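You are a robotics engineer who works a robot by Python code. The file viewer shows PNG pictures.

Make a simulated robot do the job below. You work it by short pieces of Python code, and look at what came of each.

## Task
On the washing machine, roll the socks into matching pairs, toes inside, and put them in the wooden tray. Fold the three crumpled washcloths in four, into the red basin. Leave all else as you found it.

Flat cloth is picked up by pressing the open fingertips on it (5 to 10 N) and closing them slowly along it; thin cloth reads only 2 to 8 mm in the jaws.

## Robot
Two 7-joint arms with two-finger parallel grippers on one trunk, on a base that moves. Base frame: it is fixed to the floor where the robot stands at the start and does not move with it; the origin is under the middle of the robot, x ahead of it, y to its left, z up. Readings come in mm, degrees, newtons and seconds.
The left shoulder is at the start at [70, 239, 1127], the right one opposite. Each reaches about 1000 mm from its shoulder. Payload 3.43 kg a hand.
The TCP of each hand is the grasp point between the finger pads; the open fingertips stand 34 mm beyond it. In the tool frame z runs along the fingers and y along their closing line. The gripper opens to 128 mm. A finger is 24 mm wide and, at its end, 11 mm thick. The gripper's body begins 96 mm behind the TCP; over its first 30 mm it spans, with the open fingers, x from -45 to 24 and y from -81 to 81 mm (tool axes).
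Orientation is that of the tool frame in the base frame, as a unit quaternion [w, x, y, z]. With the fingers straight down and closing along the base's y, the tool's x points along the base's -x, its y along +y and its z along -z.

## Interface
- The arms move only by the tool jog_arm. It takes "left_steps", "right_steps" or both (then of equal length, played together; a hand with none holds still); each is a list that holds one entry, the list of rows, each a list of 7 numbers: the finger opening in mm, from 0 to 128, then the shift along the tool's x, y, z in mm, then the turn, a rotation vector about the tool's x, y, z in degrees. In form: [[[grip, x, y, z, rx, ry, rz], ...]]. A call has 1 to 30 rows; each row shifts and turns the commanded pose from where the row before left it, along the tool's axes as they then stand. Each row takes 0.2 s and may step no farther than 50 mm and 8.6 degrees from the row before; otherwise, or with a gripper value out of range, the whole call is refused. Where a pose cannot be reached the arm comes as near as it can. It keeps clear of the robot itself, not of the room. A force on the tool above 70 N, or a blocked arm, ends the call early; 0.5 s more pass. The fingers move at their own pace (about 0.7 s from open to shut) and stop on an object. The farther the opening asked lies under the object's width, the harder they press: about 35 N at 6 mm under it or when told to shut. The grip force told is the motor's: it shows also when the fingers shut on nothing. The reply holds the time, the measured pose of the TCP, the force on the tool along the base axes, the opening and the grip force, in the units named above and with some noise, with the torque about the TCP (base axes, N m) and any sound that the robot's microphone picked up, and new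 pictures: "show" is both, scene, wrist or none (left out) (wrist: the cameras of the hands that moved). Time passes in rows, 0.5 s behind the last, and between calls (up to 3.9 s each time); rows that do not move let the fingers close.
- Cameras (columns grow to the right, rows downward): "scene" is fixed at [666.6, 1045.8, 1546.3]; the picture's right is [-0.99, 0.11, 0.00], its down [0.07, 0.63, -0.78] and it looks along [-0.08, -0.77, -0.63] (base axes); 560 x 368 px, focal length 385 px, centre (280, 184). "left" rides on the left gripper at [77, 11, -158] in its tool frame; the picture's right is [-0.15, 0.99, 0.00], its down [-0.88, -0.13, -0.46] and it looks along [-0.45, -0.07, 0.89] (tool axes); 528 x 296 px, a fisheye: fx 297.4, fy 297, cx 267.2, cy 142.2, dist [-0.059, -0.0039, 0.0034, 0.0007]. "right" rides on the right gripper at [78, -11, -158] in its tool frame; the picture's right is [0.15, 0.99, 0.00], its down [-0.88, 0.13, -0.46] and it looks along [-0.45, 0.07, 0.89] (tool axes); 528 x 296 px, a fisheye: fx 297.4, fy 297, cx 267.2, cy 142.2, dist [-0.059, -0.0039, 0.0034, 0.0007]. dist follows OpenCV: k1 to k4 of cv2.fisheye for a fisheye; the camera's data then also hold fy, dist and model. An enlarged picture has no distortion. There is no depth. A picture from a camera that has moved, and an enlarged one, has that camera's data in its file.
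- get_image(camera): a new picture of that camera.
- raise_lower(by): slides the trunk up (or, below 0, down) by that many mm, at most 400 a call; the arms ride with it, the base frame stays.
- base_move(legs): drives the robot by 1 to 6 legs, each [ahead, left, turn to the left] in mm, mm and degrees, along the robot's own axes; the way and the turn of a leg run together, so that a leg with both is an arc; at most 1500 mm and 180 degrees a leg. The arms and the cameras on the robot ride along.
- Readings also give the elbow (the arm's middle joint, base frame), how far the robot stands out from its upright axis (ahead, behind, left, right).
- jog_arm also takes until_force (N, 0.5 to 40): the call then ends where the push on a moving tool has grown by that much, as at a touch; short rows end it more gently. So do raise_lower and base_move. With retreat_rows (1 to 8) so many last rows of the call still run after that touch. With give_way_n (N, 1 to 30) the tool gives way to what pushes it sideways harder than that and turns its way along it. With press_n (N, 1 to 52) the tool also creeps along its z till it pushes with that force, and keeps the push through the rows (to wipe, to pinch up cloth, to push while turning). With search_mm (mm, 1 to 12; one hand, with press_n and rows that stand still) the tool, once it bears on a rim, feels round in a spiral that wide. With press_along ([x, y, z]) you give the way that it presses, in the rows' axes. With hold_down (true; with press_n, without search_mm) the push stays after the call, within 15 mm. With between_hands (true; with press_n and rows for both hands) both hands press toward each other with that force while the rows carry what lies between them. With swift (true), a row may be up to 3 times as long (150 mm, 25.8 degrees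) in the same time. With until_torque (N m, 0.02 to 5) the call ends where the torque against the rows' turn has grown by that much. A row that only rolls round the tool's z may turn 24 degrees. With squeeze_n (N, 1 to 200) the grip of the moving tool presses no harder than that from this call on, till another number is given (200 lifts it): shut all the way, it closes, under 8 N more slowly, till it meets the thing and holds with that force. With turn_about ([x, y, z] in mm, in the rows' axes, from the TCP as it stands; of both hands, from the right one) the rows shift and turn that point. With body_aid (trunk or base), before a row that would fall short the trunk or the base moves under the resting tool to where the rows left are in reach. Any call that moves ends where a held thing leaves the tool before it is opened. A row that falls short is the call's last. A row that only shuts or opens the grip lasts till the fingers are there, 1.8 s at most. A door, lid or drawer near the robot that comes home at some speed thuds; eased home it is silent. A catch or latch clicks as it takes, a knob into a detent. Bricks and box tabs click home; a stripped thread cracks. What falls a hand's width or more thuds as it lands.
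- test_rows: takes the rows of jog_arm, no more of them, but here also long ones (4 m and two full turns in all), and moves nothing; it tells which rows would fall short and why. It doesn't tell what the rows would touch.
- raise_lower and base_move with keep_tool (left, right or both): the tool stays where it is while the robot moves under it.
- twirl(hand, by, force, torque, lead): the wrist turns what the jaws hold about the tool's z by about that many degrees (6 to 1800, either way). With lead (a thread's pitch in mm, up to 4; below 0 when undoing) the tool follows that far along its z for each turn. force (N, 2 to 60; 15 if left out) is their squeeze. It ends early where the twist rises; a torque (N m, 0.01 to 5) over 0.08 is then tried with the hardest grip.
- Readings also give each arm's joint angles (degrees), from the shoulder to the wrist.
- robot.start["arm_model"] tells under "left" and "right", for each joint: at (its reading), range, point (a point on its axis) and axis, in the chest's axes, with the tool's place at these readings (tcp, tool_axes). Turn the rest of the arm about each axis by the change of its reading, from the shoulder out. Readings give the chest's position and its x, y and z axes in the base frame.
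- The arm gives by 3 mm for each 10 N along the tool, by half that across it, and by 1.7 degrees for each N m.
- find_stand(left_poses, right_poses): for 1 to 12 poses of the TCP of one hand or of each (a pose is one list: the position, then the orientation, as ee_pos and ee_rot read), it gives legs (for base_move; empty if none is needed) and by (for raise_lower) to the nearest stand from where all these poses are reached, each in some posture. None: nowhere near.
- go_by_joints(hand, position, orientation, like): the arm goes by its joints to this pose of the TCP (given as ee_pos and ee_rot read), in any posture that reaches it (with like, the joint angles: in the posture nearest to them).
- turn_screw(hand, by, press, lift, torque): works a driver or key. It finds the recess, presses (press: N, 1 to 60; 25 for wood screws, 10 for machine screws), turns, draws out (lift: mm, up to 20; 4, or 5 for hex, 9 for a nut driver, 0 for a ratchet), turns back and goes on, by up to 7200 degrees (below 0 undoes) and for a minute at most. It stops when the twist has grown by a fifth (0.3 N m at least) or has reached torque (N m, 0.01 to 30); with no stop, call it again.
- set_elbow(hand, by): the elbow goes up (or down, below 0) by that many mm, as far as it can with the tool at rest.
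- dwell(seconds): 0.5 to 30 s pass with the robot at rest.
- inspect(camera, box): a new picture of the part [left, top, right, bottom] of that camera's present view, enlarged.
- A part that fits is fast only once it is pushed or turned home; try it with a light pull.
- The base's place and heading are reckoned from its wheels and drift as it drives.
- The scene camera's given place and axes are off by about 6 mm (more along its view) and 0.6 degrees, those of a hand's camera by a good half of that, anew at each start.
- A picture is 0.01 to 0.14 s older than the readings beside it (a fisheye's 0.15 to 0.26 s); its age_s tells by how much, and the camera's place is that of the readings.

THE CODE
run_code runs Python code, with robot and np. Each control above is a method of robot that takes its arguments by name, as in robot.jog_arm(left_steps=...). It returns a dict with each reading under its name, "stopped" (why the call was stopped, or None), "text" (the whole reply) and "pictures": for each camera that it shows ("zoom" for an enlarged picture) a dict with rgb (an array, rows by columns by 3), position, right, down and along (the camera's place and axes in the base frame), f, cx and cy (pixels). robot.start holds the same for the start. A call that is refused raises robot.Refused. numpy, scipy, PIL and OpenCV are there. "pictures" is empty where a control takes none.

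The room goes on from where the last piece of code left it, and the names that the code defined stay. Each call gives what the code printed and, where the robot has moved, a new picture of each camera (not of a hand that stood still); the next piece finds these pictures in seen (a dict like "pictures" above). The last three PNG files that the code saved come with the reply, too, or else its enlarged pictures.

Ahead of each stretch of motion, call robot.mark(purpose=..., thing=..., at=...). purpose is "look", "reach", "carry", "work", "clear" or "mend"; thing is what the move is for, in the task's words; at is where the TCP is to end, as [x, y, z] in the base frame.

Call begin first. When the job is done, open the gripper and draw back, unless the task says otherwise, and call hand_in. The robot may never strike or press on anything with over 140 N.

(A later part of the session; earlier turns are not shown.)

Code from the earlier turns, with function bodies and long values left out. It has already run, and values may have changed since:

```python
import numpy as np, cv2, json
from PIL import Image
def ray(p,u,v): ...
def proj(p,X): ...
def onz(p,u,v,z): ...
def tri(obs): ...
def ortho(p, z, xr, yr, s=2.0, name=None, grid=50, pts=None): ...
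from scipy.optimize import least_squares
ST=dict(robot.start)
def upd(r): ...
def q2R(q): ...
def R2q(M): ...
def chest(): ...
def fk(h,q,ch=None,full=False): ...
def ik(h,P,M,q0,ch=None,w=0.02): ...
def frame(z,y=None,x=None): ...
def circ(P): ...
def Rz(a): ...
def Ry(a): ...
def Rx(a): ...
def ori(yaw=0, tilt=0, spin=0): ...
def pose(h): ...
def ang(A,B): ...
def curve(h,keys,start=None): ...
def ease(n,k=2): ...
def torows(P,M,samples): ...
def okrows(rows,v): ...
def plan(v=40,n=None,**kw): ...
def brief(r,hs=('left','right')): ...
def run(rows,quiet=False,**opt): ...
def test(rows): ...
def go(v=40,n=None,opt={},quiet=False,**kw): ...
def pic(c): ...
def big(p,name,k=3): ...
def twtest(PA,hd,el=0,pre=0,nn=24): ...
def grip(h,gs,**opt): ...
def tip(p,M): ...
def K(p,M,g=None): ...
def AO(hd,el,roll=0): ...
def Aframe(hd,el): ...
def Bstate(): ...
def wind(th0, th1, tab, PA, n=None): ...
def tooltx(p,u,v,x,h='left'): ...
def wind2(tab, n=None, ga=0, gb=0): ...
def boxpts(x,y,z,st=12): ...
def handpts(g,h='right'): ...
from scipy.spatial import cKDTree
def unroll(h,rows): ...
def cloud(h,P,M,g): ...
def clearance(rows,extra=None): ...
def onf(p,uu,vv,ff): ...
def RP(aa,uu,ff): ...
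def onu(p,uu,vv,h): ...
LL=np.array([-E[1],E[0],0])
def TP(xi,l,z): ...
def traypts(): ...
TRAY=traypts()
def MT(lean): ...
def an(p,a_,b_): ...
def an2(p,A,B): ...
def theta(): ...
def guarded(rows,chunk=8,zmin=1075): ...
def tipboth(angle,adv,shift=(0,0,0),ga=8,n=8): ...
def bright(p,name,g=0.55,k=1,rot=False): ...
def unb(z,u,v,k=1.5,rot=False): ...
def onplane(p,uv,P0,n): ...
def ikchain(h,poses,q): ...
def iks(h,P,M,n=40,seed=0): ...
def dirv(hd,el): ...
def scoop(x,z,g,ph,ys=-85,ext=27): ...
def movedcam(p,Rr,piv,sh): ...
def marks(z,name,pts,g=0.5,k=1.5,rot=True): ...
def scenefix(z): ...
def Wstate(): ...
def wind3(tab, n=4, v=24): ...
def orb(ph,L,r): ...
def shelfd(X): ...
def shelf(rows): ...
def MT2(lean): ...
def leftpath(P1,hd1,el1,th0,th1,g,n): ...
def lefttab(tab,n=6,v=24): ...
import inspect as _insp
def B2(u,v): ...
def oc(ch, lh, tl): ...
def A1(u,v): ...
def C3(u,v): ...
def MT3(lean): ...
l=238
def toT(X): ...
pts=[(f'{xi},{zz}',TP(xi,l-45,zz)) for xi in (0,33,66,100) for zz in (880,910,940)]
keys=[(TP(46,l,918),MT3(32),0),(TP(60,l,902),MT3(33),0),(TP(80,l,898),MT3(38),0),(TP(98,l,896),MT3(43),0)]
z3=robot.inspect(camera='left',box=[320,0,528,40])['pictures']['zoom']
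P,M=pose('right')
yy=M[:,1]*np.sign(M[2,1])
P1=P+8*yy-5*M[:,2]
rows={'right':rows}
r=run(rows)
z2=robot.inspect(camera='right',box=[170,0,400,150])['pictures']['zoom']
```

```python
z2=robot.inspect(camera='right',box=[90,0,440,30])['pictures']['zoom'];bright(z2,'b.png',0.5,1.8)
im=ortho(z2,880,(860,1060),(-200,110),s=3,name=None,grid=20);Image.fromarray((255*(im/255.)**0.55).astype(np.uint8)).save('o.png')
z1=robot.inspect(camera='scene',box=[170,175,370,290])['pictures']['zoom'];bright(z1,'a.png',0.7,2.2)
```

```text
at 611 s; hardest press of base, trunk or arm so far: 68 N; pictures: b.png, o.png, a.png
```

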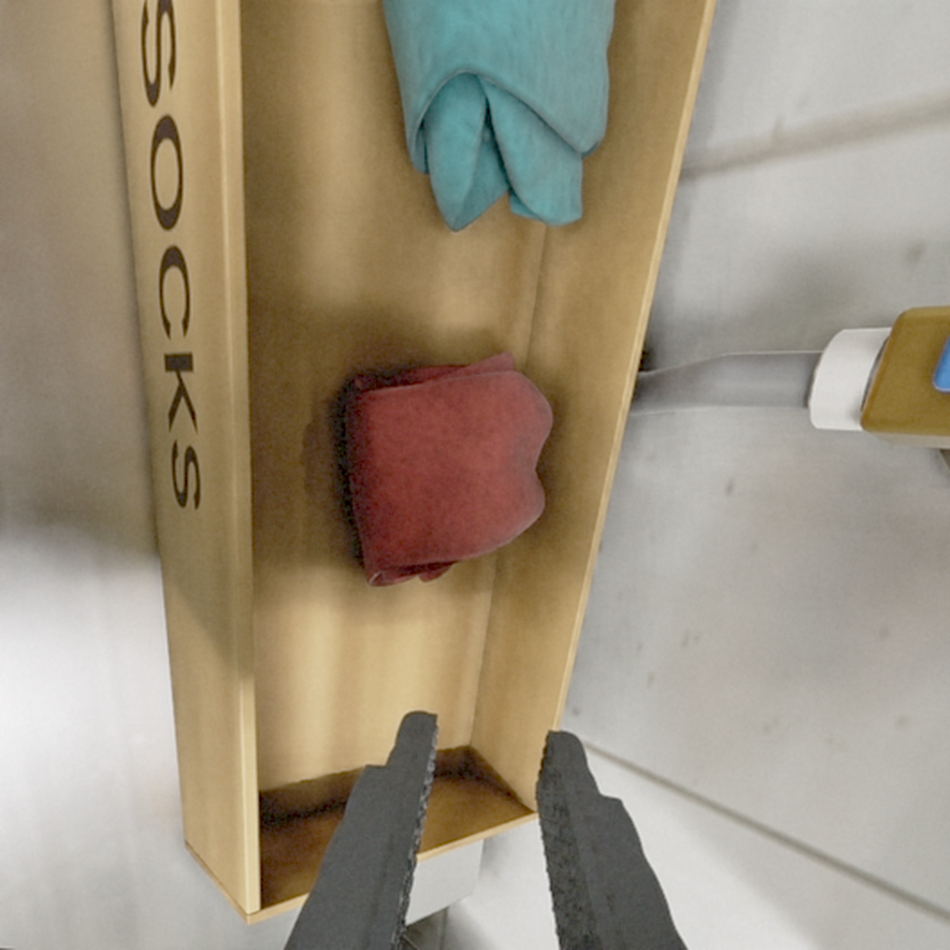

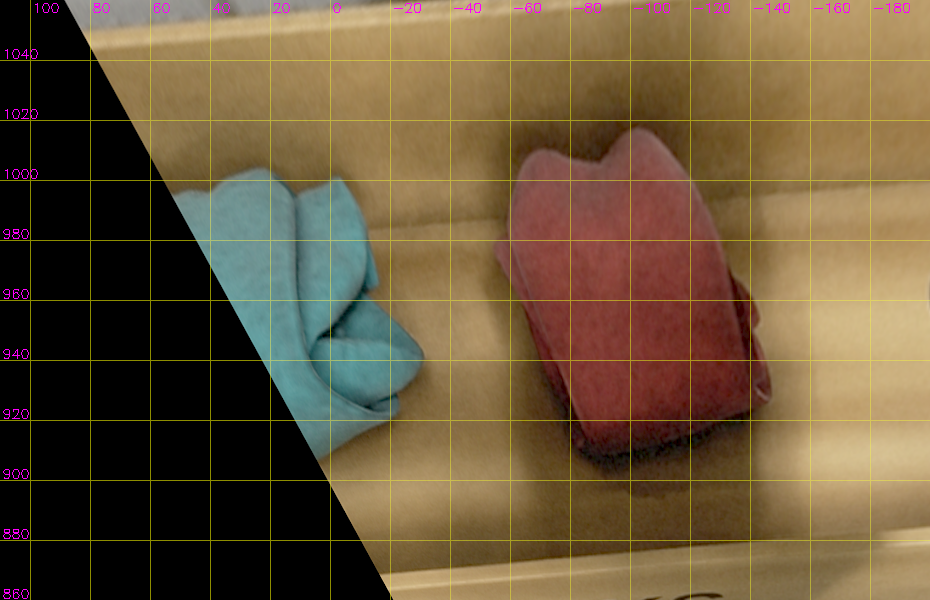

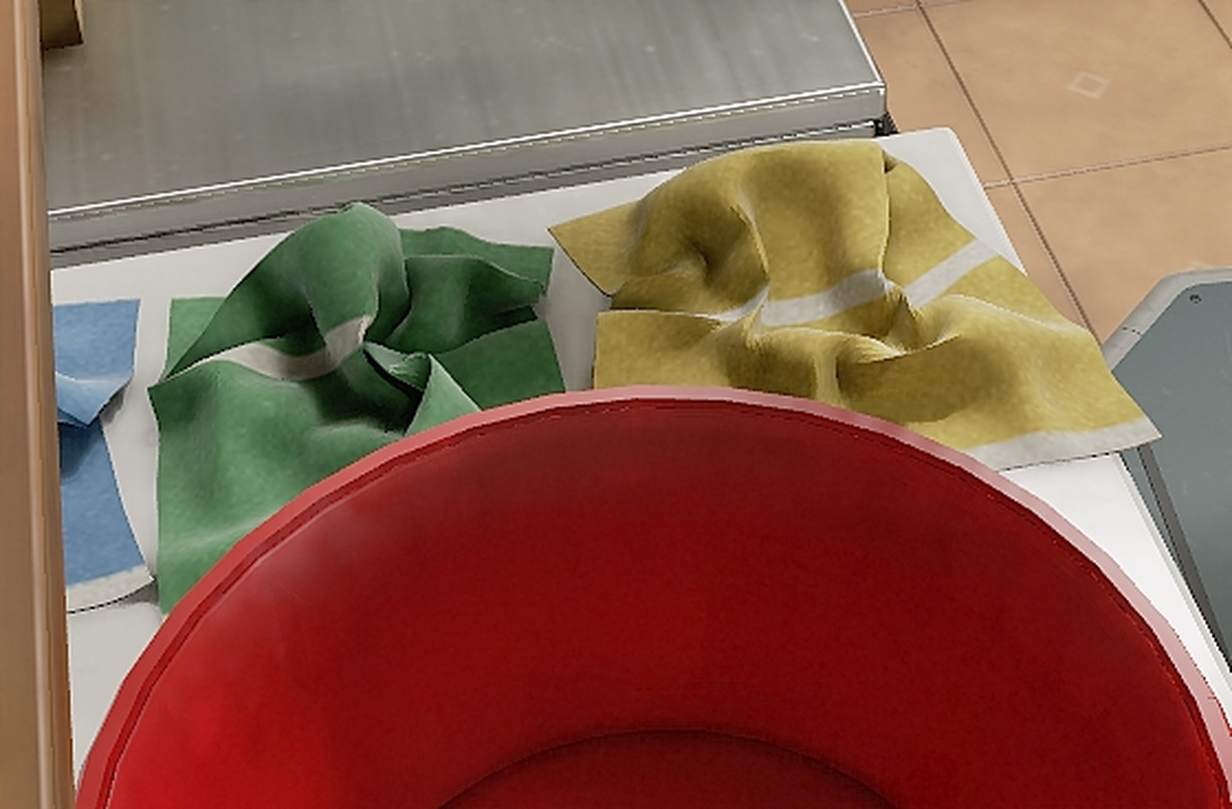

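```python
print(r['text'])
print([k for k in ST])
z1=robot.inspect(camera='scene',box=[280,170,560,368])['pictures']['zoom'];bright(z1,'a.png',0.7,2.2)
S=pic('scene')
Sf=scenefix(S)
for nm,uv,zz in [('white FR corner',(324,188),848),('white front',(416,366),848),('base corner1',(351,213),230),('base corner2',(400,300),230)]:
    print(nm,onz(Sf,*uv,zz).round())
```

```text
time: 610.7
left_ee_pos: [576.5, 36.2, 1110.4]
left_ee_rot: [0.549, 0.435, 0.588, -0.404]
left_force: [2.1, -9.7, -1.1]
left_wrist_torque: [-0.02, -0.03, 0.29]
left_grip_width: 7.6
left_gripper_force: 0.1
left_joint angles: [124.6, 43.3, -137.0, 122.5, -93.8, -27.2, -167.5]
left_elbow: [354.0, 516.0, 1295.0]
right_ee_pos: [905.5, -184.8, 977.7]
right_ee_rot: [0.247, 0.628, 0.685, 0.274]
right_force: [-0.8, -0.5, 0.8]
right_wrist_torque: [0.07, 0.06, 0.06]
right_grip_width: 34.6
right_gripper_force: 0.0
right_joint angles: [106.5, 22.8, -120.1, 68.3, -100.7, 41.5, -37.6]
right_elbow: [462.0, -380.0, 1228.0]
right joints allow a turn about the tool's z of: [220.0, -130.0]
trunk travel left (down, up): [-608.0, 332.0]
robot x, y, heading: [0.4, -2.3, 0.2]
stands out: [950.0, 300.0, 600.0, 470.0]
chest position: [4.8, 0.7, 1128.2]
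chest axes: [[1.0, -0.0025, -0.0047], [0.0025, 1.0, -0.0005], [0.0047, 0.0005, 1.0]]
hardest press of base, trunk or arm so far: 68 N
stops so far: 2
['stopped', 'text', 'time', 'left_ee_pos', 'left_ee_rot', 'left_force', 'left_wrist_torque', 'left_grip_width', 'left_gripper_force', 'left_joint angles', 'left_elbow', 'right_ee_pos', 'right_ee_rot', 'right_force', 'right_wrist_torque', 'right_grip_width', 'right_gripper_force', 'right_joint angles', 'right_elbow', 'trunk travel left (down, up)', 'robot x, y, heading', 'stands out', 'chest position', 'chest axes', 'pictures', 'arm_model', "right joints allow a turn about the tool's z of", 'stopped in row 6 (right hand)', 'left_mean force', 'right_mean force', "left joints allow a turn about the tool's z of", 'stopped in row 3 (right hand)', 'the left forearm leant on something, up to 26 N', 'the left forearm leant on something, up to 118 N', 'hardest press of base, trunk or arm so far', 'stops so far', 'stopped in row 4 (left hand)', 'the left forearm leant on something, up to 58 N', 'right hand out of reach, approached as far as the arm can', 'stopped in row 8 (right hand)', 'the right wrist leant on something, up to 59 N', 'stopped in row 10 (right hand)', 'the right wrist leant on something, up to 11 N', 'left hand out of reach, approached as far as the arm can', 'stopped in row 9 (right hand)']
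white FR corner [428. 222. 848.]
white front [361. 740. 848.]
base corner1 [ 143. -300.  230.]
base corner2 [ 75. 210. 230.]
at 611 s; hardest press of base, trunk or arm so far: 68 N; pictures: a.png
```

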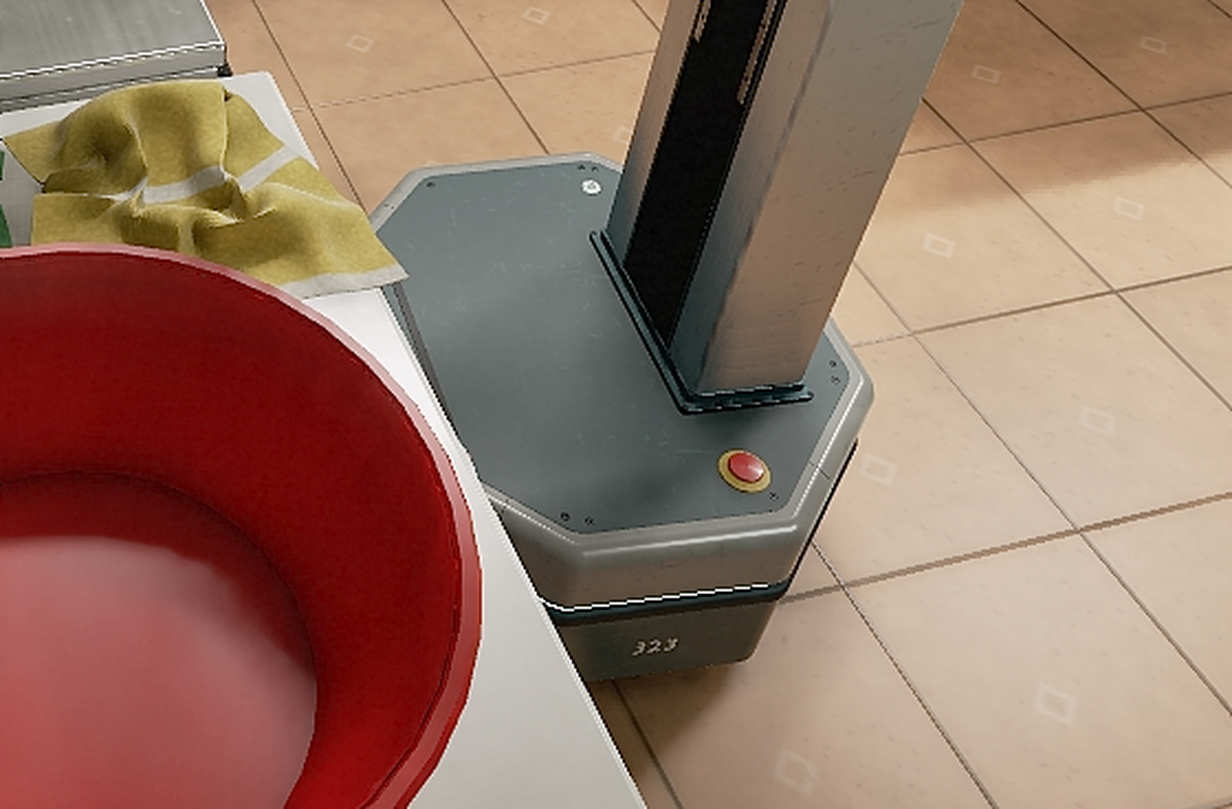

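```python
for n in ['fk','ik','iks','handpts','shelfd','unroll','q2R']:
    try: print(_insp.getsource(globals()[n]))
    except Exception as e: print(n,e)
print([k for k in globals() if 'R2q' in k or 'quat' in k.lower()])
z1=robot.inspect(camera='scene',box=[255,180,365,250])['pictures']['zoom'];Z1=scenefix(z1)
ortho(Z1,850,(400,660),(230,500),s=3,name='o.png',grid=20)
```

```text
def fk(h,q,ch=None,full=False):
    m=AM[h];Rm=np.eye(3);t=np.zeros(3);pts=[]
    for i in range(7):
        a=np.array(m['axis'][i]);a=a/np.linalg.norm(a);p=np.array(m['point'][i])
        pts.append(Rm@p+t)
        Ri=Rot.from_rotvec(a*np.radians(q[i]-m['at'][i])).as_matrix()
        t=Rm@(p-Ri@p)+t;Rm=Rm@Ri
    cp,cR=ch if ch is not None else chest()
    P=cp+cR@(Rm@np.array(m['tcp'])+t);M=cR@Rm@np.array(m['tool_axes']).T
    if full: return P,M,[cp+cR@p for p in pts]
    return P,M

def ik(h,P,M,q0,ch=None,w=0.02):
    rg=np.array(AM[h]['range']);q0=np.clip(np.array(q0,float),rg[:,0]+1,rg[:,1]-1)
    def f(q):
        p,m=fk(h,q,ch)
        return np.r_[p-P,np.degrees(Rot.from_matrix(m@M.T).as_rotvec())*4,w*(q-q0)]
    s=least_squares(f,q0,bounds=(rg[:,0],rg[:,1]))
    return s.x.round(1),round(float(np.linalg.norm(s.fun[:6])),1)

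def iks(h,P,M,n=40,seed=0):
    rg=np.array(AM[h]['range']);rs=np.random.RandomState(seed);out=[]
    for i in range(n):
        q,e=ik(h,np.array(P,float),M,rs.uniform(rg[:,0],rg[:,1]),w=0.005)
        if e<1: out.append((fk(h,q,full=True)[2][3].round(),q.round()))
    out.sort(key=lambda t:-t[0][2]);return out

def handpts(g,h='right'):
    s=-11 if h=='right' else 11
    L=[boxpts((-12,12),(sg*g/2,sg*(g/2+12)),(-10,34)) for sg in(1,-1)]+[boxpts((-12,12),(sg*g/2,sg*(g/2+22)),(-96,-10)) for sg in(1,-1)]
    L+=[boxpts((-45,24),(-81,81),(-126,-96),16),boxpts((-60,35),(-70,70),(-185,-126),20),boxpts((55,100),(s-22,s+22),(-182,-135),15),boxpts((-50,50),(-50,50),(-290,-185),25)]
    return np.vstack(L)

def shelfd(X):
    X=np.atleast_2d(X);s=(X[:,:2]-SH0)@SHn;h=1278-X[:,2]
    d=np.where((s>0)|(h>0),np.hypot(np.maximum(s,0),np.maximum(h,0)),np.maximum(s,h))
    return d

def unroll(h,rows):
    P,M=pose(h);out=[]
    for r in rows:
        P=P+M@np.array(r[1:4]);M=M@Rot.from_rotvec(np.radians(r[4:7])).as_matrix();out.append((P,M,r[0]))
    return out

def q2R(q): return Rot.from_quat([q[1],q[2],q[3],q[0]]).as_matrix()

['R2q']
at 611 s; hardest press of base, trunk or arm so far: 68 N; pictures: o.png
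```

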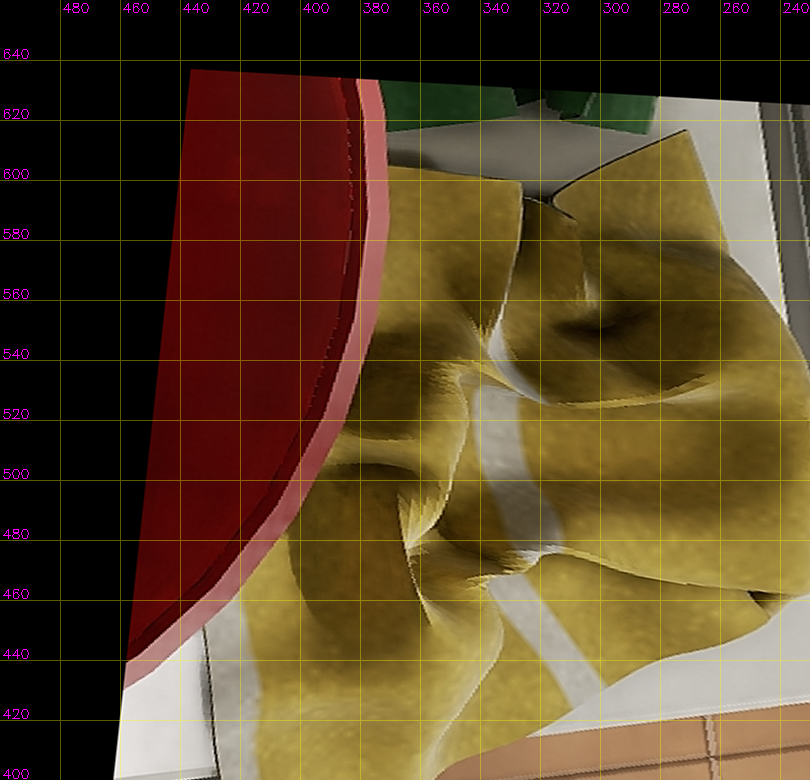

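```python
dB=np.array([35,261,0.]);RB=Rz(6)
def pre(p,M): return RB.T@(np.array(p,float)-dB),RB.T@M
MLw=oc(186,-90,4);MRw=oc(190,100,17)
pL,ML=pre(tip((582,432,1005),MLw),MLw);pR,MR=pre(tip((592,272,1005),MRw),MRw)
print(pL.round(),pR.round(),ML.round(2))
for q0 in ([125,35,-110,105,-60,70,-30],):
    q,e=ik('left',pL,ML,q0);print(q,e,fk('left',q,full=True)[2][3].round())
qL=q
P,M=pose('right')
rows=plan(36,right=[(P-60*M[:,2]+np.array([-30,0,0]),oc(-10,10,36),32),((720,-150,1045),oc(-75,40,25),30),((630,-90,1045),oc(-135,80,18),28),(pR,MR,28)])
print(len(rows['right']),shelf(rows));test(rows)
a_=cloud('left',pL,ML,28)
print([round(cKDTree(a_).query(cloud('right',*u_))[0].min()) for u_ in unroll('right',rows['right'])])
print([c[0] for c in clearance(rows)])
```

```text
[ 562.  115. 1039.] [ 556.  -57. 1038.] [[ 0.   -1.   -0.01]
 [-1.    0.   -0.07]
 [ 0.07  0.01 -1.  ]]
[ 123.8   29.1 -114.7  104.4  -60.8   74.   -24.6] 0.0 [ 402.  423. 1333.]
28 {'right': [110, 101, 91, 90, 93, 97, 101, 97, 95, 94, 96, 101, 106, 109, 109, 110, 113, 118, 125, 135, 148, 161, 170, 181, 195, 210, 213, 215]}
every row is in reach
[202, 197, 194, 193, 193, 190, 183, 180, 174, 168, 163, 156, 145, 132, 120, 111, 104, 96, 91, 89, 88, 87, 82, 76, 70, 64, 62, 61]
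[178, 171, 167, 171, 174, 167, 157, 150, 145, 140, 133, 125, 114, 103, 93, 86, 80, 78, 77, 78, 78, 76, 70, 65, 58, 51, 47, 45]
at 611 s; hardest press of base, trunk or arm so far: 68 N; pictures: scene
```

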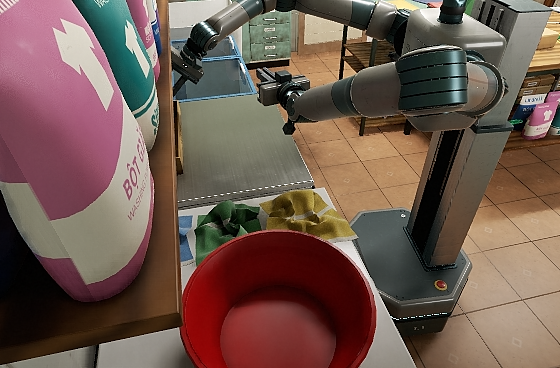

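```python
q0=np.array(ST['left_joint angles'])
for w in np.linspace(0,1,7):
    P_,M_=fk('left',q0+(qL-q0)*w);c=cloud('left',P_,M_,8);print(P_.round(),c[:,2].min().round(),c[:,1].max().round(),shelfd(c).min().round())
robot.mark(purpose='reach',thing='yellow washcloth',at=list(map(float,pL.round())))
r=upd(robot.go_by_joints(hand='left',position=list(map(float,pL)),orientation=list(map(float,R2q(ML))),like=list(map(float,qL))));brief(r,['left'])
P,M=pose('right')
rows=plan(36,right=[(P-60*M[:,2]+np.array([-30,0,0]),oc(-10,10,36),32),((720,-150,1045),oc(-75,40,25),30),((630,-90,1045),oc(-135,80,18),28),(pR,MR,28)])
robot.mark(purpose='reach',thing='yellow washcloth',at=list(map(float,pR.round())))
if not r['stopped']: r=run(rows)
```

```text
[ 573.   38. 1113.] 1022.0 332.0 219.0
[ 605.   35. 1080.] 1021.0 318.0 213.0
[ 623.   42. 1051.] 1017.0 296.0 220.0
[ 627.   56. 1031.] 994.0 284.0 196.0
[ 617.   74. 1021.] 983.0 264.0 171.0
[ 594.   94. 1023.] 984.0 232.0 169.0
[ 562.  116. 1038.] 1003.0 188.0 182.0
t=614.6 stopped=None
 left: pos [562.1, 114.7, 1038.6] F [1.3, -1.2, -0.8] grip 7.6/0.1 q [122.2, 30.3, -111.7, 105.2, -62.2, 75.8, -23.1]
  >> hardest press of base, trunk or arm so far: 68 N | stops so far: 2
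t=621.5 stopped=None
 right: pos [556.5, -56.2, 1037.7] F [-0.1, 1.0, 0.8] grip 28.4/0.0 q [132.5, 23.5, -128.3, 105.7, -43.3, 52.4, 141.3]
  >> right joints allow a turn about the tool's z of: [50.0, -330.0] | hardest press of base, trunk or arm so far: 68 N | stops so far: 2
at 621 s; hardest press of base, trunk or arm so far: 68 N; pictures: scene, right, left
```

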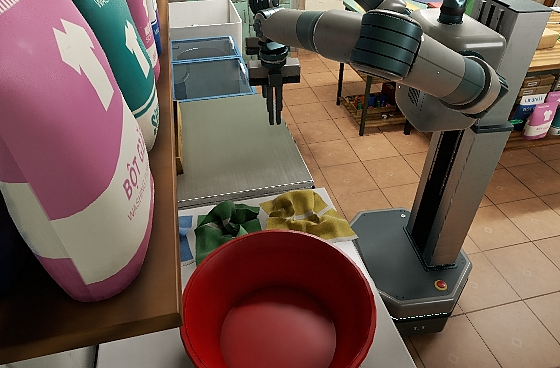

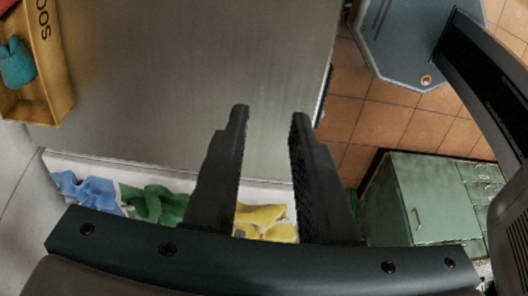

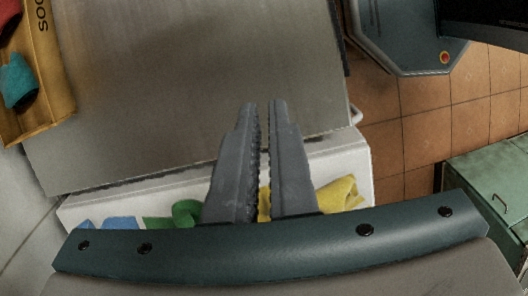

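```python
PR=pic('right');PL=pic('left')
for uv in [(383,149),(450,158),(360,195)]: print('R',onz(PR,*uv,0).round())
for uv in [(438,164),(528,128)]: print('L',onz(PL,*uv,0).round())
ortho(PL,0,(-400,700),(-400,1500),s=0.5,name='o.png',grid=200)
z3=robot.inspect(camera='left',box=[320,0,528,200])['pictures']['zoom'];bright(z3,'c.png',0.6,1.6)
```

```text
R [-270.  820.    0.]
R [-805.  777.    0.]
R [-326. 1265.    0.]
L [-245.  807.    0.]
L [-1046.   700.     0.]
at 621 s; hardest press of base, trunk or arm so far: 68 N; pictures: o.png, c.png
```

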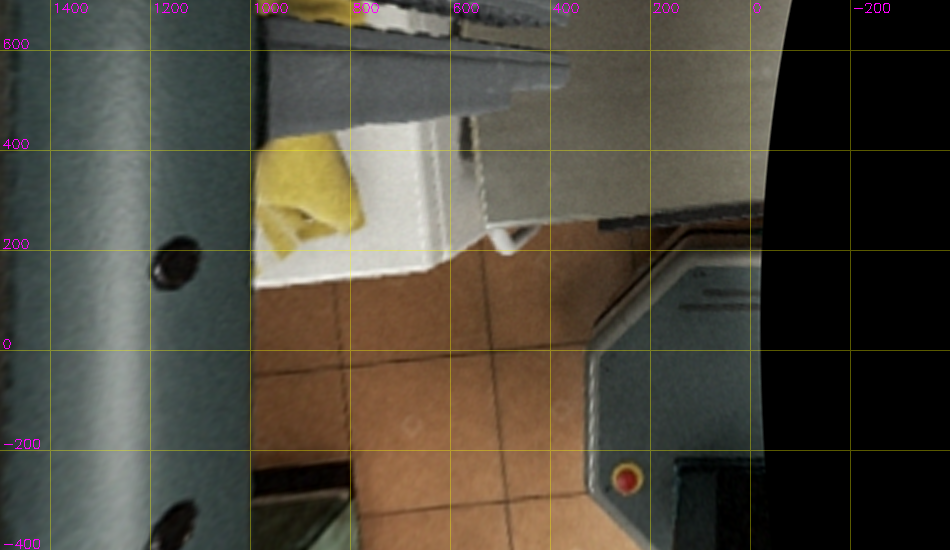

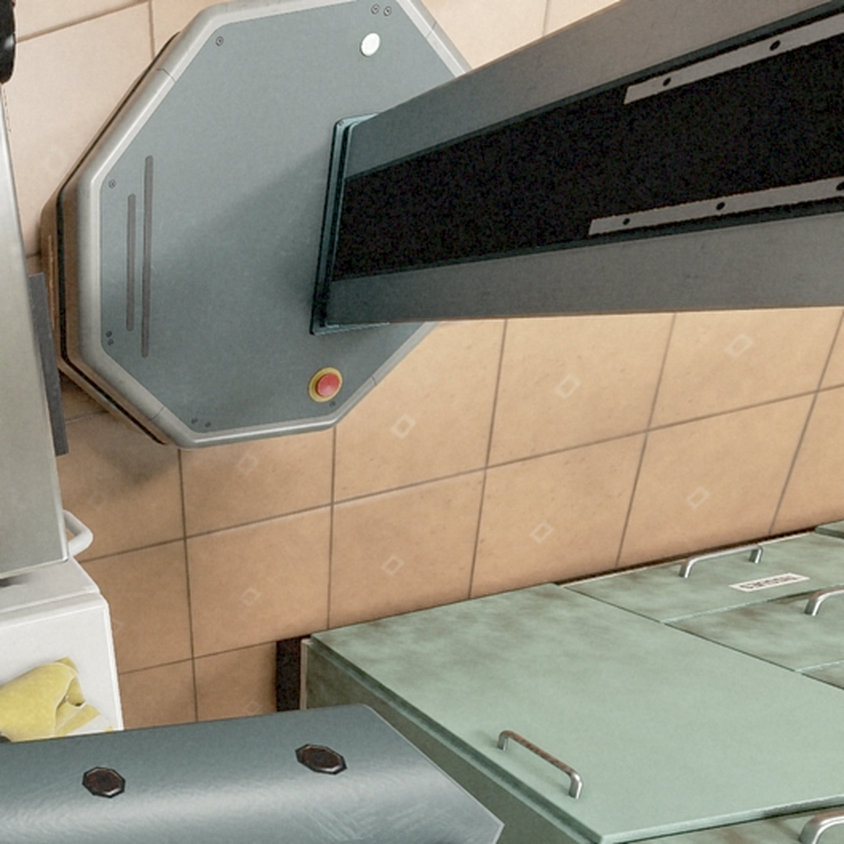

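```python
robot.mark(purpose='reach',thing='yellow washcloth',at=[582,434,1039])
r=upd(robot.base_move(legs=[[46,258,6]]));brief(r);print(ST['robot x, y, heading'])
PL=pic('left');PR=pic('right')
zl=robot.inspect(camera='left',box=[150,0,390,200])['pictures']['zoom'];zr=robot.inspect(camera='right',box=[150,0,390,200])['pictures']['zoom']
ortho(PL,850,(400,820),(220,520),s=2.4,name='ol.png',grid=20)
ortho(PR,850,(400,820),(180,480),s=2.4,name='or.png',grid=20)
```

```text
t=623.8 stopped=None
 left: pos [579.8, 434.5, 1038.4] F [1.1, -1.0, -0.4] grip 7.6/0.0 q [122.3, 30.1, -111.7, 105.0, -62.1, 76.1, -23.2]
 right: pos [593.1, 264.0, 1037.5] F [-0.1, -0.4, -0.4] grip 28.4/0.1 q [132.5, 23.5, -128.3, 105.7, -43.3, 52.4, 141.3]
  >> hardest press of base, trunk or arm so far: 68 N | stops so far: 2
[32.5, 255.2, 6.1]
at 624 s; hardest press of base, trunk or arm so far: 68 N; pictures: scene, right, left, ol.png, or.png
```

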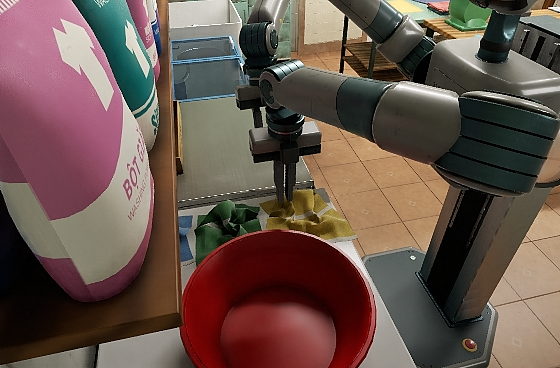

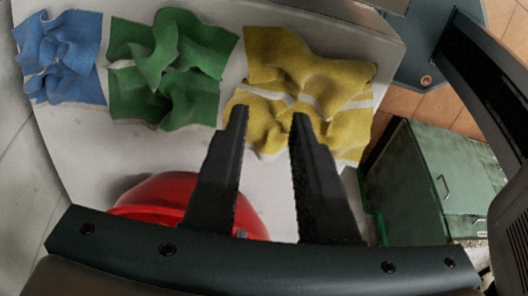

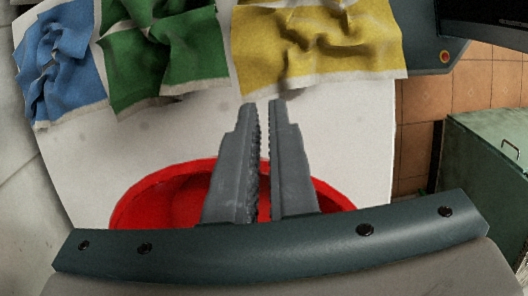

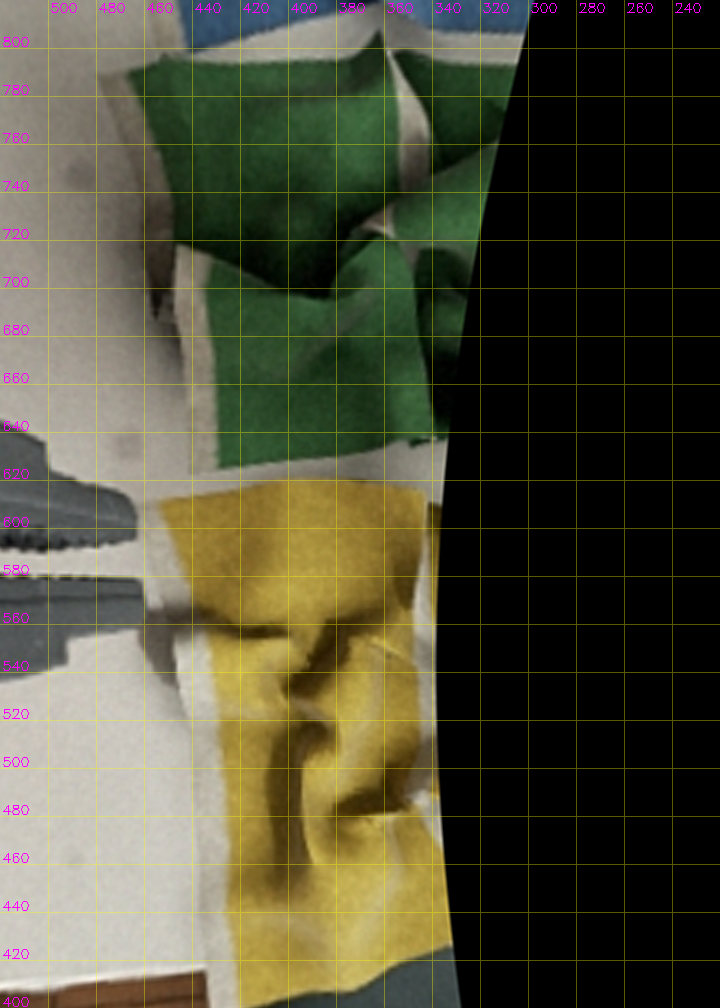

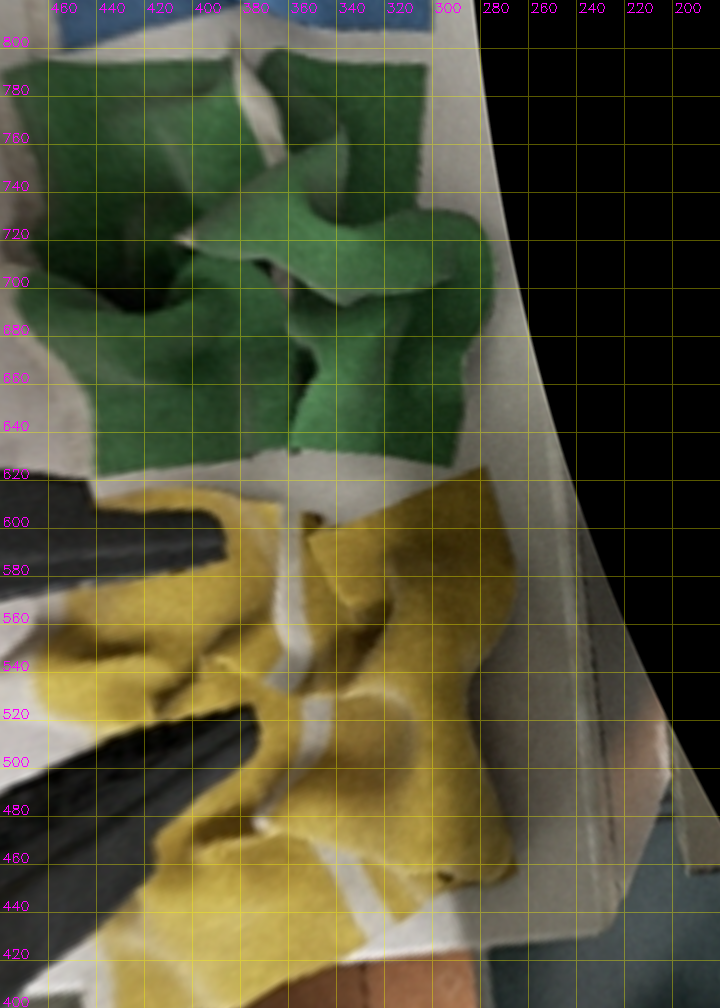

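```python
zl=robot.inspect(camera='left',box=[190,0,290,120])['pictures']['zoom'];bright(zl,'c.png',0.7,1.8)
zr=robot.inspect(camera='right',box=[180,10,290,140])['pictures']['zoom'];bright(zr,'b.png',0.7,1.8)
print(PL['position'],PR['position'])
```

```text
[ 576.9  367.1 1200.9] [ 625.6  148.4 1167.6]
at 624 s; hardest press of base, trunk or arm so far: 68 N; pictures: c.png, b.png
```

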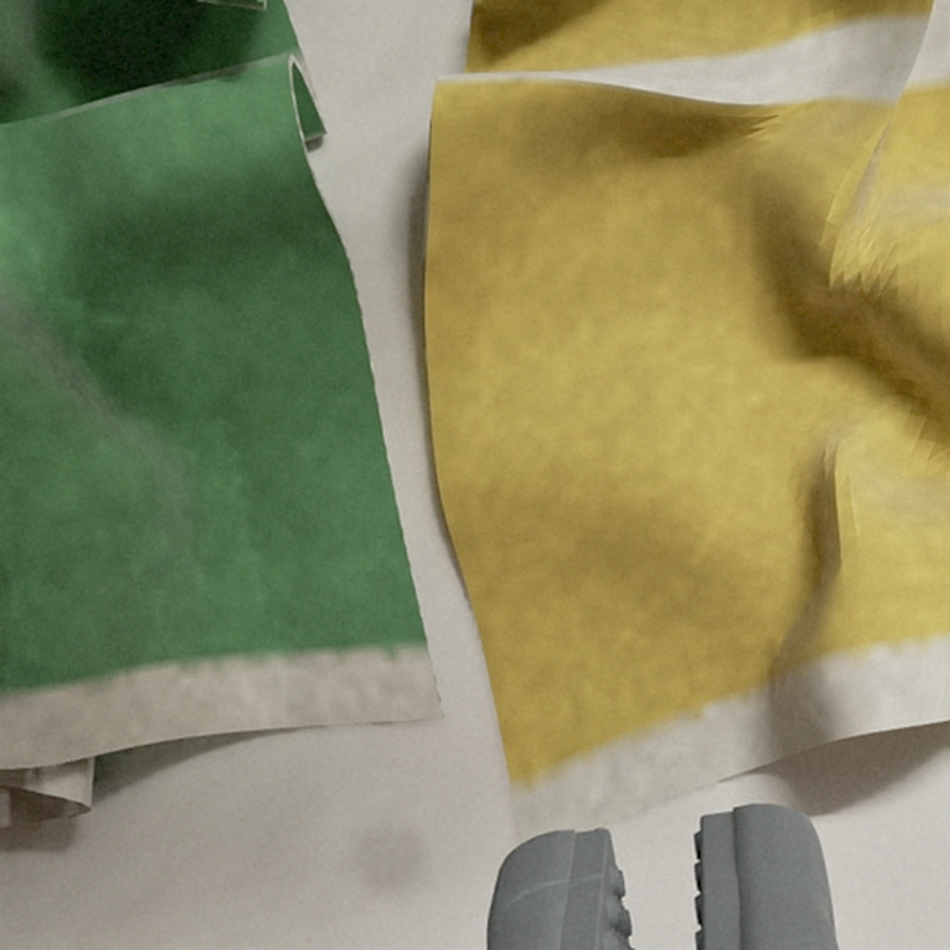

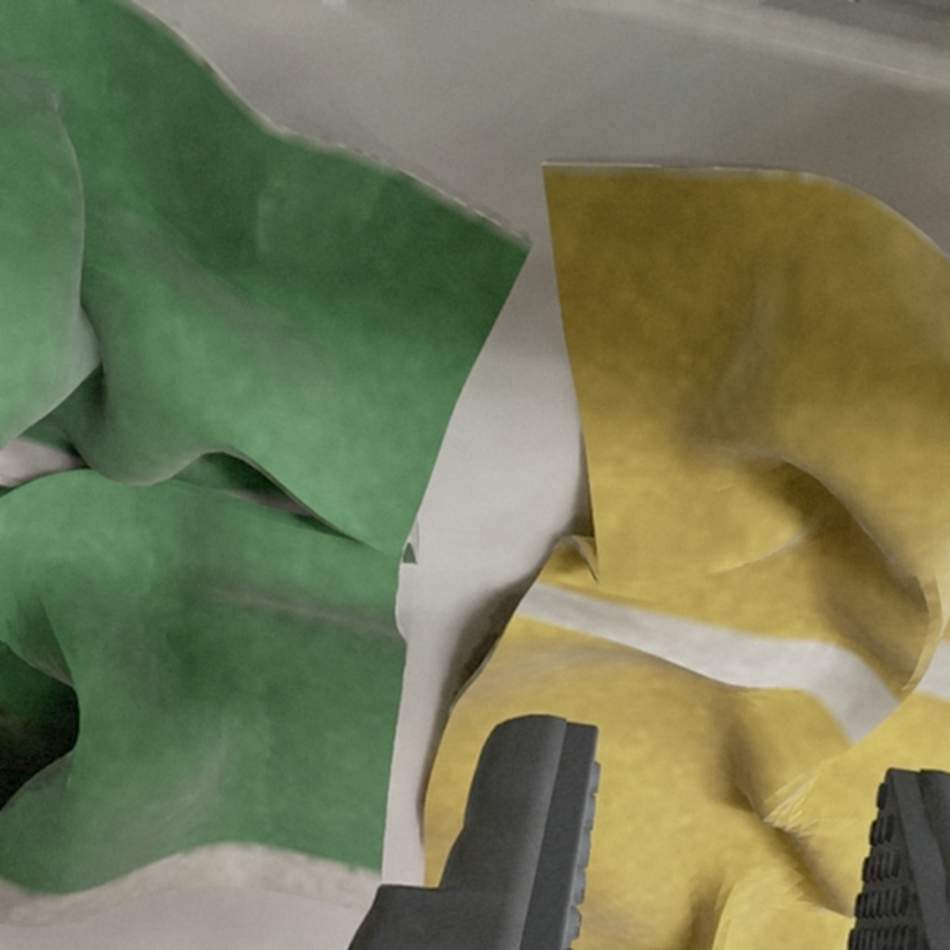

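```python
def Lz(u,v): return unb(zl,u,v,1.8)
def Rz_(u,v): return unb(zr,u,v,1.8)
print('green inner corner',tri([(zl,*Lz(427,645)),(zr,*Rz_(382,870))]))
print('green tab',tri([(zl,*Lz(325,135)),(zr,*Rz_(415,562))]))
for zz in (850,860):
    print(zz)
    for nm,uv in [('Y FL',(514,842)),('Y far edge',(470,600)),('Y left edge',(720,780)),('G NL',(441,716))]: print(' ',nm,onz(zl,*Lz(*uv),zz).round())
    for nm,uv in [('Y FR',(542,164)),('Y far edge',(582,430)),('Y right edge',(800,172)),('G NR',(531,246))]: print(' ',nm,onz(zr,*Rz_(*uv),zz).round())
```

```text
green inner corner (array([621.7, 426.7, 864.3]), [0.7, 0.7])
green tab (array([630.6, 350.3, 864. ]), [0.4, 0.4])
850
  Y FL [612. 465. 850.]
  Y far edge [616. 422. 850.]
  Y left edge [575. 455. 850.]
  G NL [623. 442. 850.]
  Y FR [627. 278. 850.]
  Y far edge [607. 322. 850.]
  Y right edge [586. 265. 850.]
  G NR [625. 292. 850.]
860
  Y FL [611. 462. 860.]
  Y far edge [615. 420. 860.]
  Y left edge [575. 452. 860.]
  G NL [622. 440. 860.]
  Y FR [626. 274. 860.]
  Y far edge [608. 316. 860.]
  Y right edge [587. 262. 860.]
  G NR [625. 287. 860.]
at 624 s; hardest press of base, trunk or arm so far: 68 N; pictures: none, as the robot has not moved
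```

```python
def redmask(p):
    c=p['rgb'].astype(float);return (c[...,0]>70)&(c[...,0]>2.2*c[...,1])&(c[...,0]>2.2*c[...,2])
def topedge(p,cols,v0):
    m=redmask(p);out=[]
    for u_ in cols:
        w=np.where(m[v0:,u_])[0]
        if len(w)>4 and m[v0+w[0]:v0+w[0]+3,u_].all(): out.append((u_+0.5,v0+w[0]))
    return out
eL=topedge(PL,list(range(115,210,6))+list(range(312,352,5)),140);eR=topedge(PR,list(range(112,190,6))+list(range(243,266,4)),150)
print(eL,eR)
# rim outline in the scene picture taken before the drive
zs=robot.inspect(camera='scene',box=[170,215,390,368])['pictures']['zoom'];Zs=scenefix(zs);m=redmask(zs)
cn=max(cv2.findContours(m.astype(np.uint8),cv2.RETR_EXTERNAL,cv2.CHAIN_APPROX_NONE)[0],key=len)[:,0]
eS=[(u_+.5,v_+.5) for u_,v_ in cn[::12] if v_<m.shape[0]-60 and u_>45]
def res(x,sets):
    return np.array([np.hypot(*(onz(p,*uv,x[2])[:2]-x[:2]))-x[3] for p,e in sets for uv in e])
for sets in ([(PL,eL),(PR,eR)],[(PL,eL),(PR,eR),(Zs,eS)]):
    s=least_squares(res,[630,655,970,170],args=(sets,),loss='soft_l1',f_scale=2);print(s.x.round(),np.abs(s.fun).mean())
```

```text
[(115.5, np.int64(208)), (121.5, np.int64(199)), (127.5, np.int64(191)), (133.5, np.int64(186)), (139.5, np.int64(181)), (145.5, np.int64(177)), (151.5, np.int64(174)), (157.5, np.int64(171)), (163.5, np.int64(169)), (169.5, np.int64(166)), (175.5, np.int64(165)), (181.5, np.int64(163)), (187.5, np.int64(162)), (193.5, np.int64(161)), (199.5, np.int64(159)), (205.5, np.int64(159)), (312.5, np.int64(177)), (317.5, np.int64(179)), (322.5, np.int64(181)), (327.5, np.int64(184)), (332.5, np.int64(188)), (337.5, np.int64(191)), (342.5, np.int64(195)), (347.5, np.int64(198))] [(112.5, np.int64(208)), (118.5, np.int64(207)), (124.5, np.int64(204)), (130.5, np.int64(198)), (136.5, np.int64(193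)), (142.5, np.int64(186)), (148.5, np.int64(183)), (154.5, np.int64(181)), (160.5, np.int64(179)), (166.5, np.int64(177)), (172.5, np.int64(175)), (178.5, np.int64(174)), (184.5, np.int64(174)), (243.5, np.int64(200)), (247.5, np.int64(205)), (251.5, np.int64(211)), (255.5, np.int64(216)), (259.5, np.int64(224)), (263.5, np.int64(234))]
[625. 643. 921. 150.] 8.194430282017752
[642. 569. 943.  97.] 27.648842968396735
at 624 s; hardest press of base, trunk or arm so far: 68 N; pictures: 926_zoom.png
```

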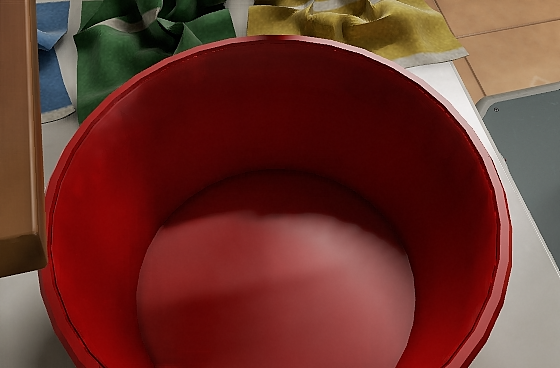

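```python
zl2=robot.inspect(camera='left',box=[95,130,375,250])['pictures']['zoom'];bright(zl2,'c.png',0.7,2)
zr2=robot.inspect(camera='right',box=[95,140,285,250])['pictures']['zoom'];bright(zr2,'b.png',0.7,2)
bright(zs,'a.png',0.6,2)
```

```text
at 624 s; hardest press of base, trunk or arm so far: 68 N; pictures: c.png, b.png, a.png
```

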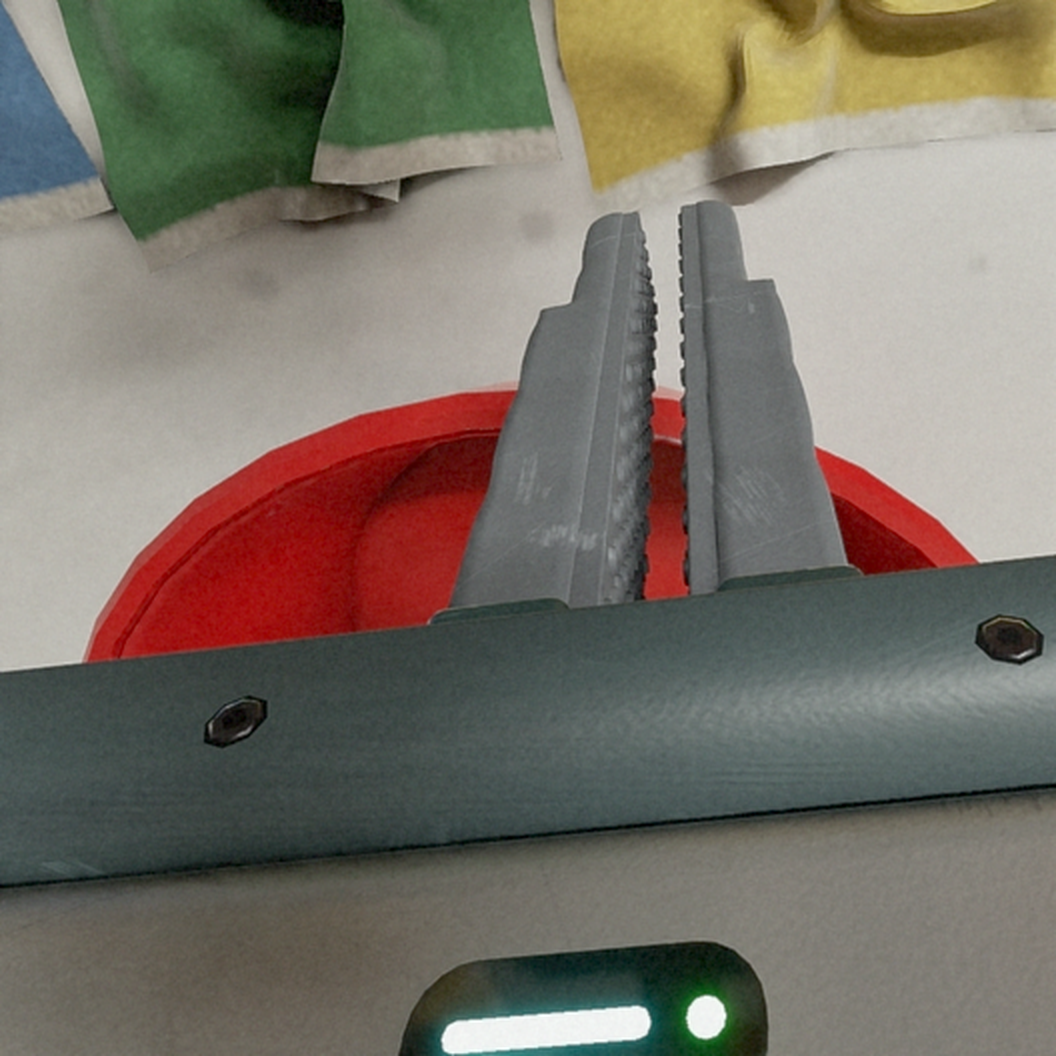

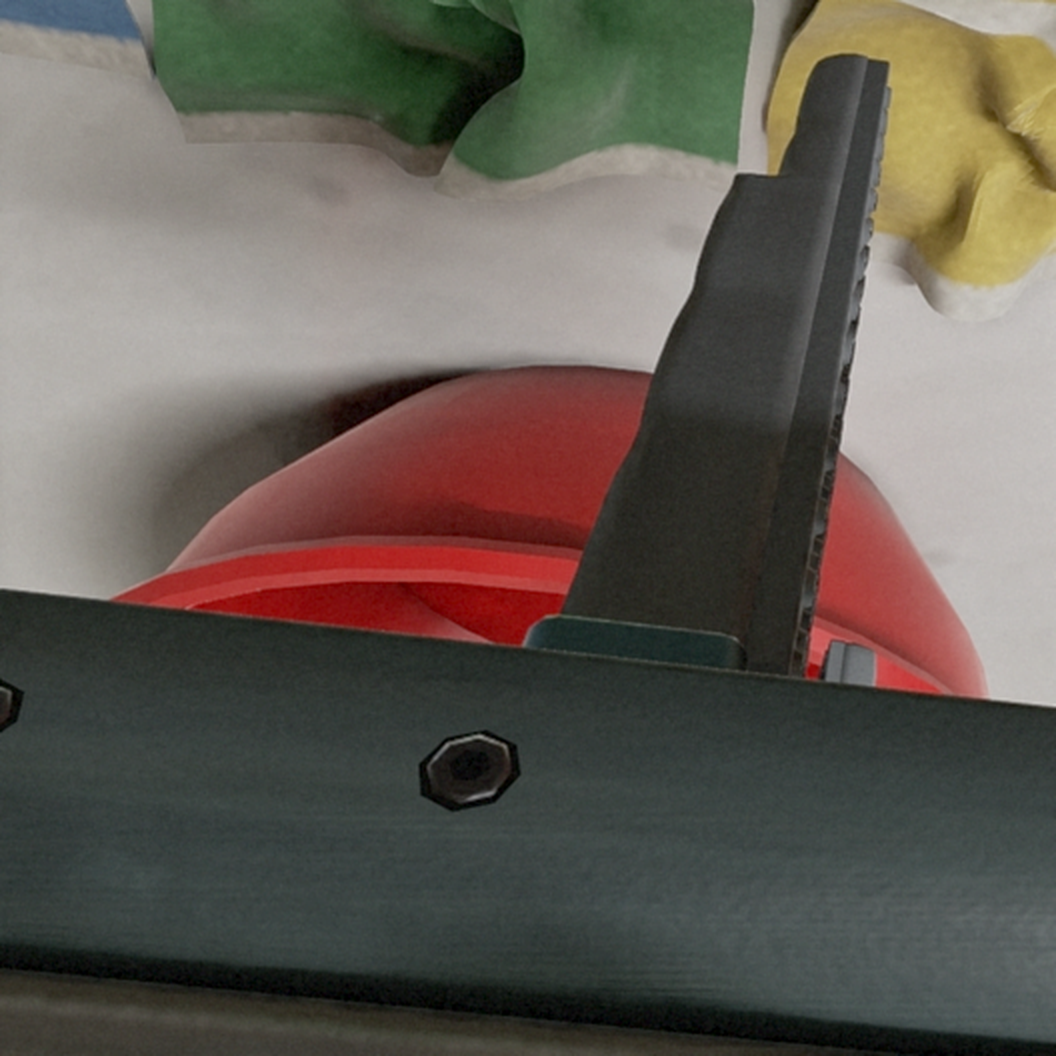

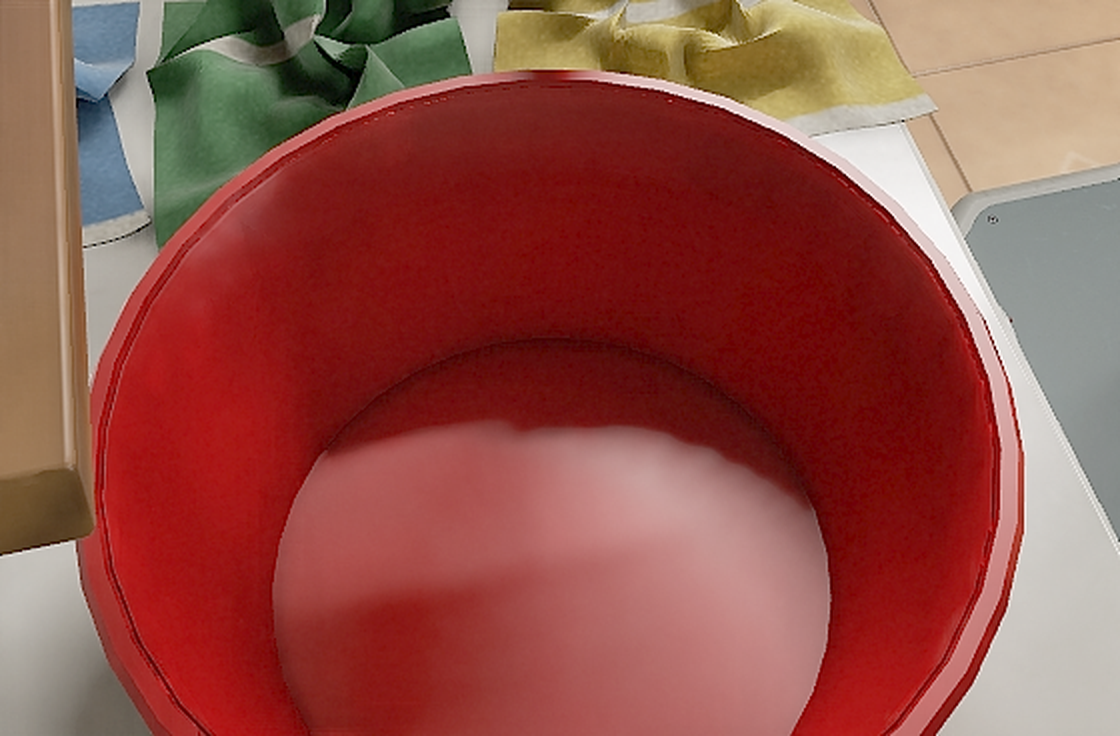

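```python
eL=[unb(zl2,*p,2) for p in [(92,640),(138,558),(195,498),(270,452),(360,415),(440,397),(510,391),(670,399),(820,448),(870,472),(935,518),(975,560)]]
eR=[unb(zr2,*p,2) for p in [(120,598),(200,568),(300,551),(400,544),(500,549),(580,560)]]
eS=[unb(zs,*p,2) for p in [(90,400),(125,305),(200,210),(300,135),(420,87),(550,70),(690,88),(820,145),(940,250),(1005,370),(1019,480),(1000,600),(940,715),(90,590)]]
for sets in ([(zl2,eL),(zr2,eR)],[(zl2,eL),(zr2,eR),(Zs,eS)],[(zl2,eL),(Zs,eS)]):
    s=least_squares(res,[630,655,970,170],args=(sets,));print(s.x.round(),np.abs(s.fun).mean().round(1))
eF=[unb(zs,*p,2) for p in [(273,590),(290,510),(330,445),(420,370),(550,338),(680,368),(780,450),(830,590),(810,700),(300,720)]]
s=least_squares(lambda x:res([x[0],x[1],866,x[2]],[(Zs,eF)]),[630,655,110]);print(s.x.round(),np.abs(s.fun).mean())
# scene-camera offset against hand cameras
z1=robot.inspect(camera='scene',box=[170,175,370,290])['pictures']['zoom']
print(onz(scenefix(z1),*unb(z1,549,228,2.2),862).round(),onz(scenefix(z1),*unb(z1,171,298,2.2),862).round(),onz(PR,110,16,862).round())
```

```text
[622. 638. 975. 162.] 0.3
[611. 653. 968. 170.] 4.8
[611. 652. 966. 170.] 5.1
[605. 660. 110.] 0.27022641758165805
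[617. 284. 862.] [776. 311. 862.] [789. 297. 862.]
at 624 s; hardest press of base, trunk or arm so far: 68 N; pictures: 929_zoom.png
```

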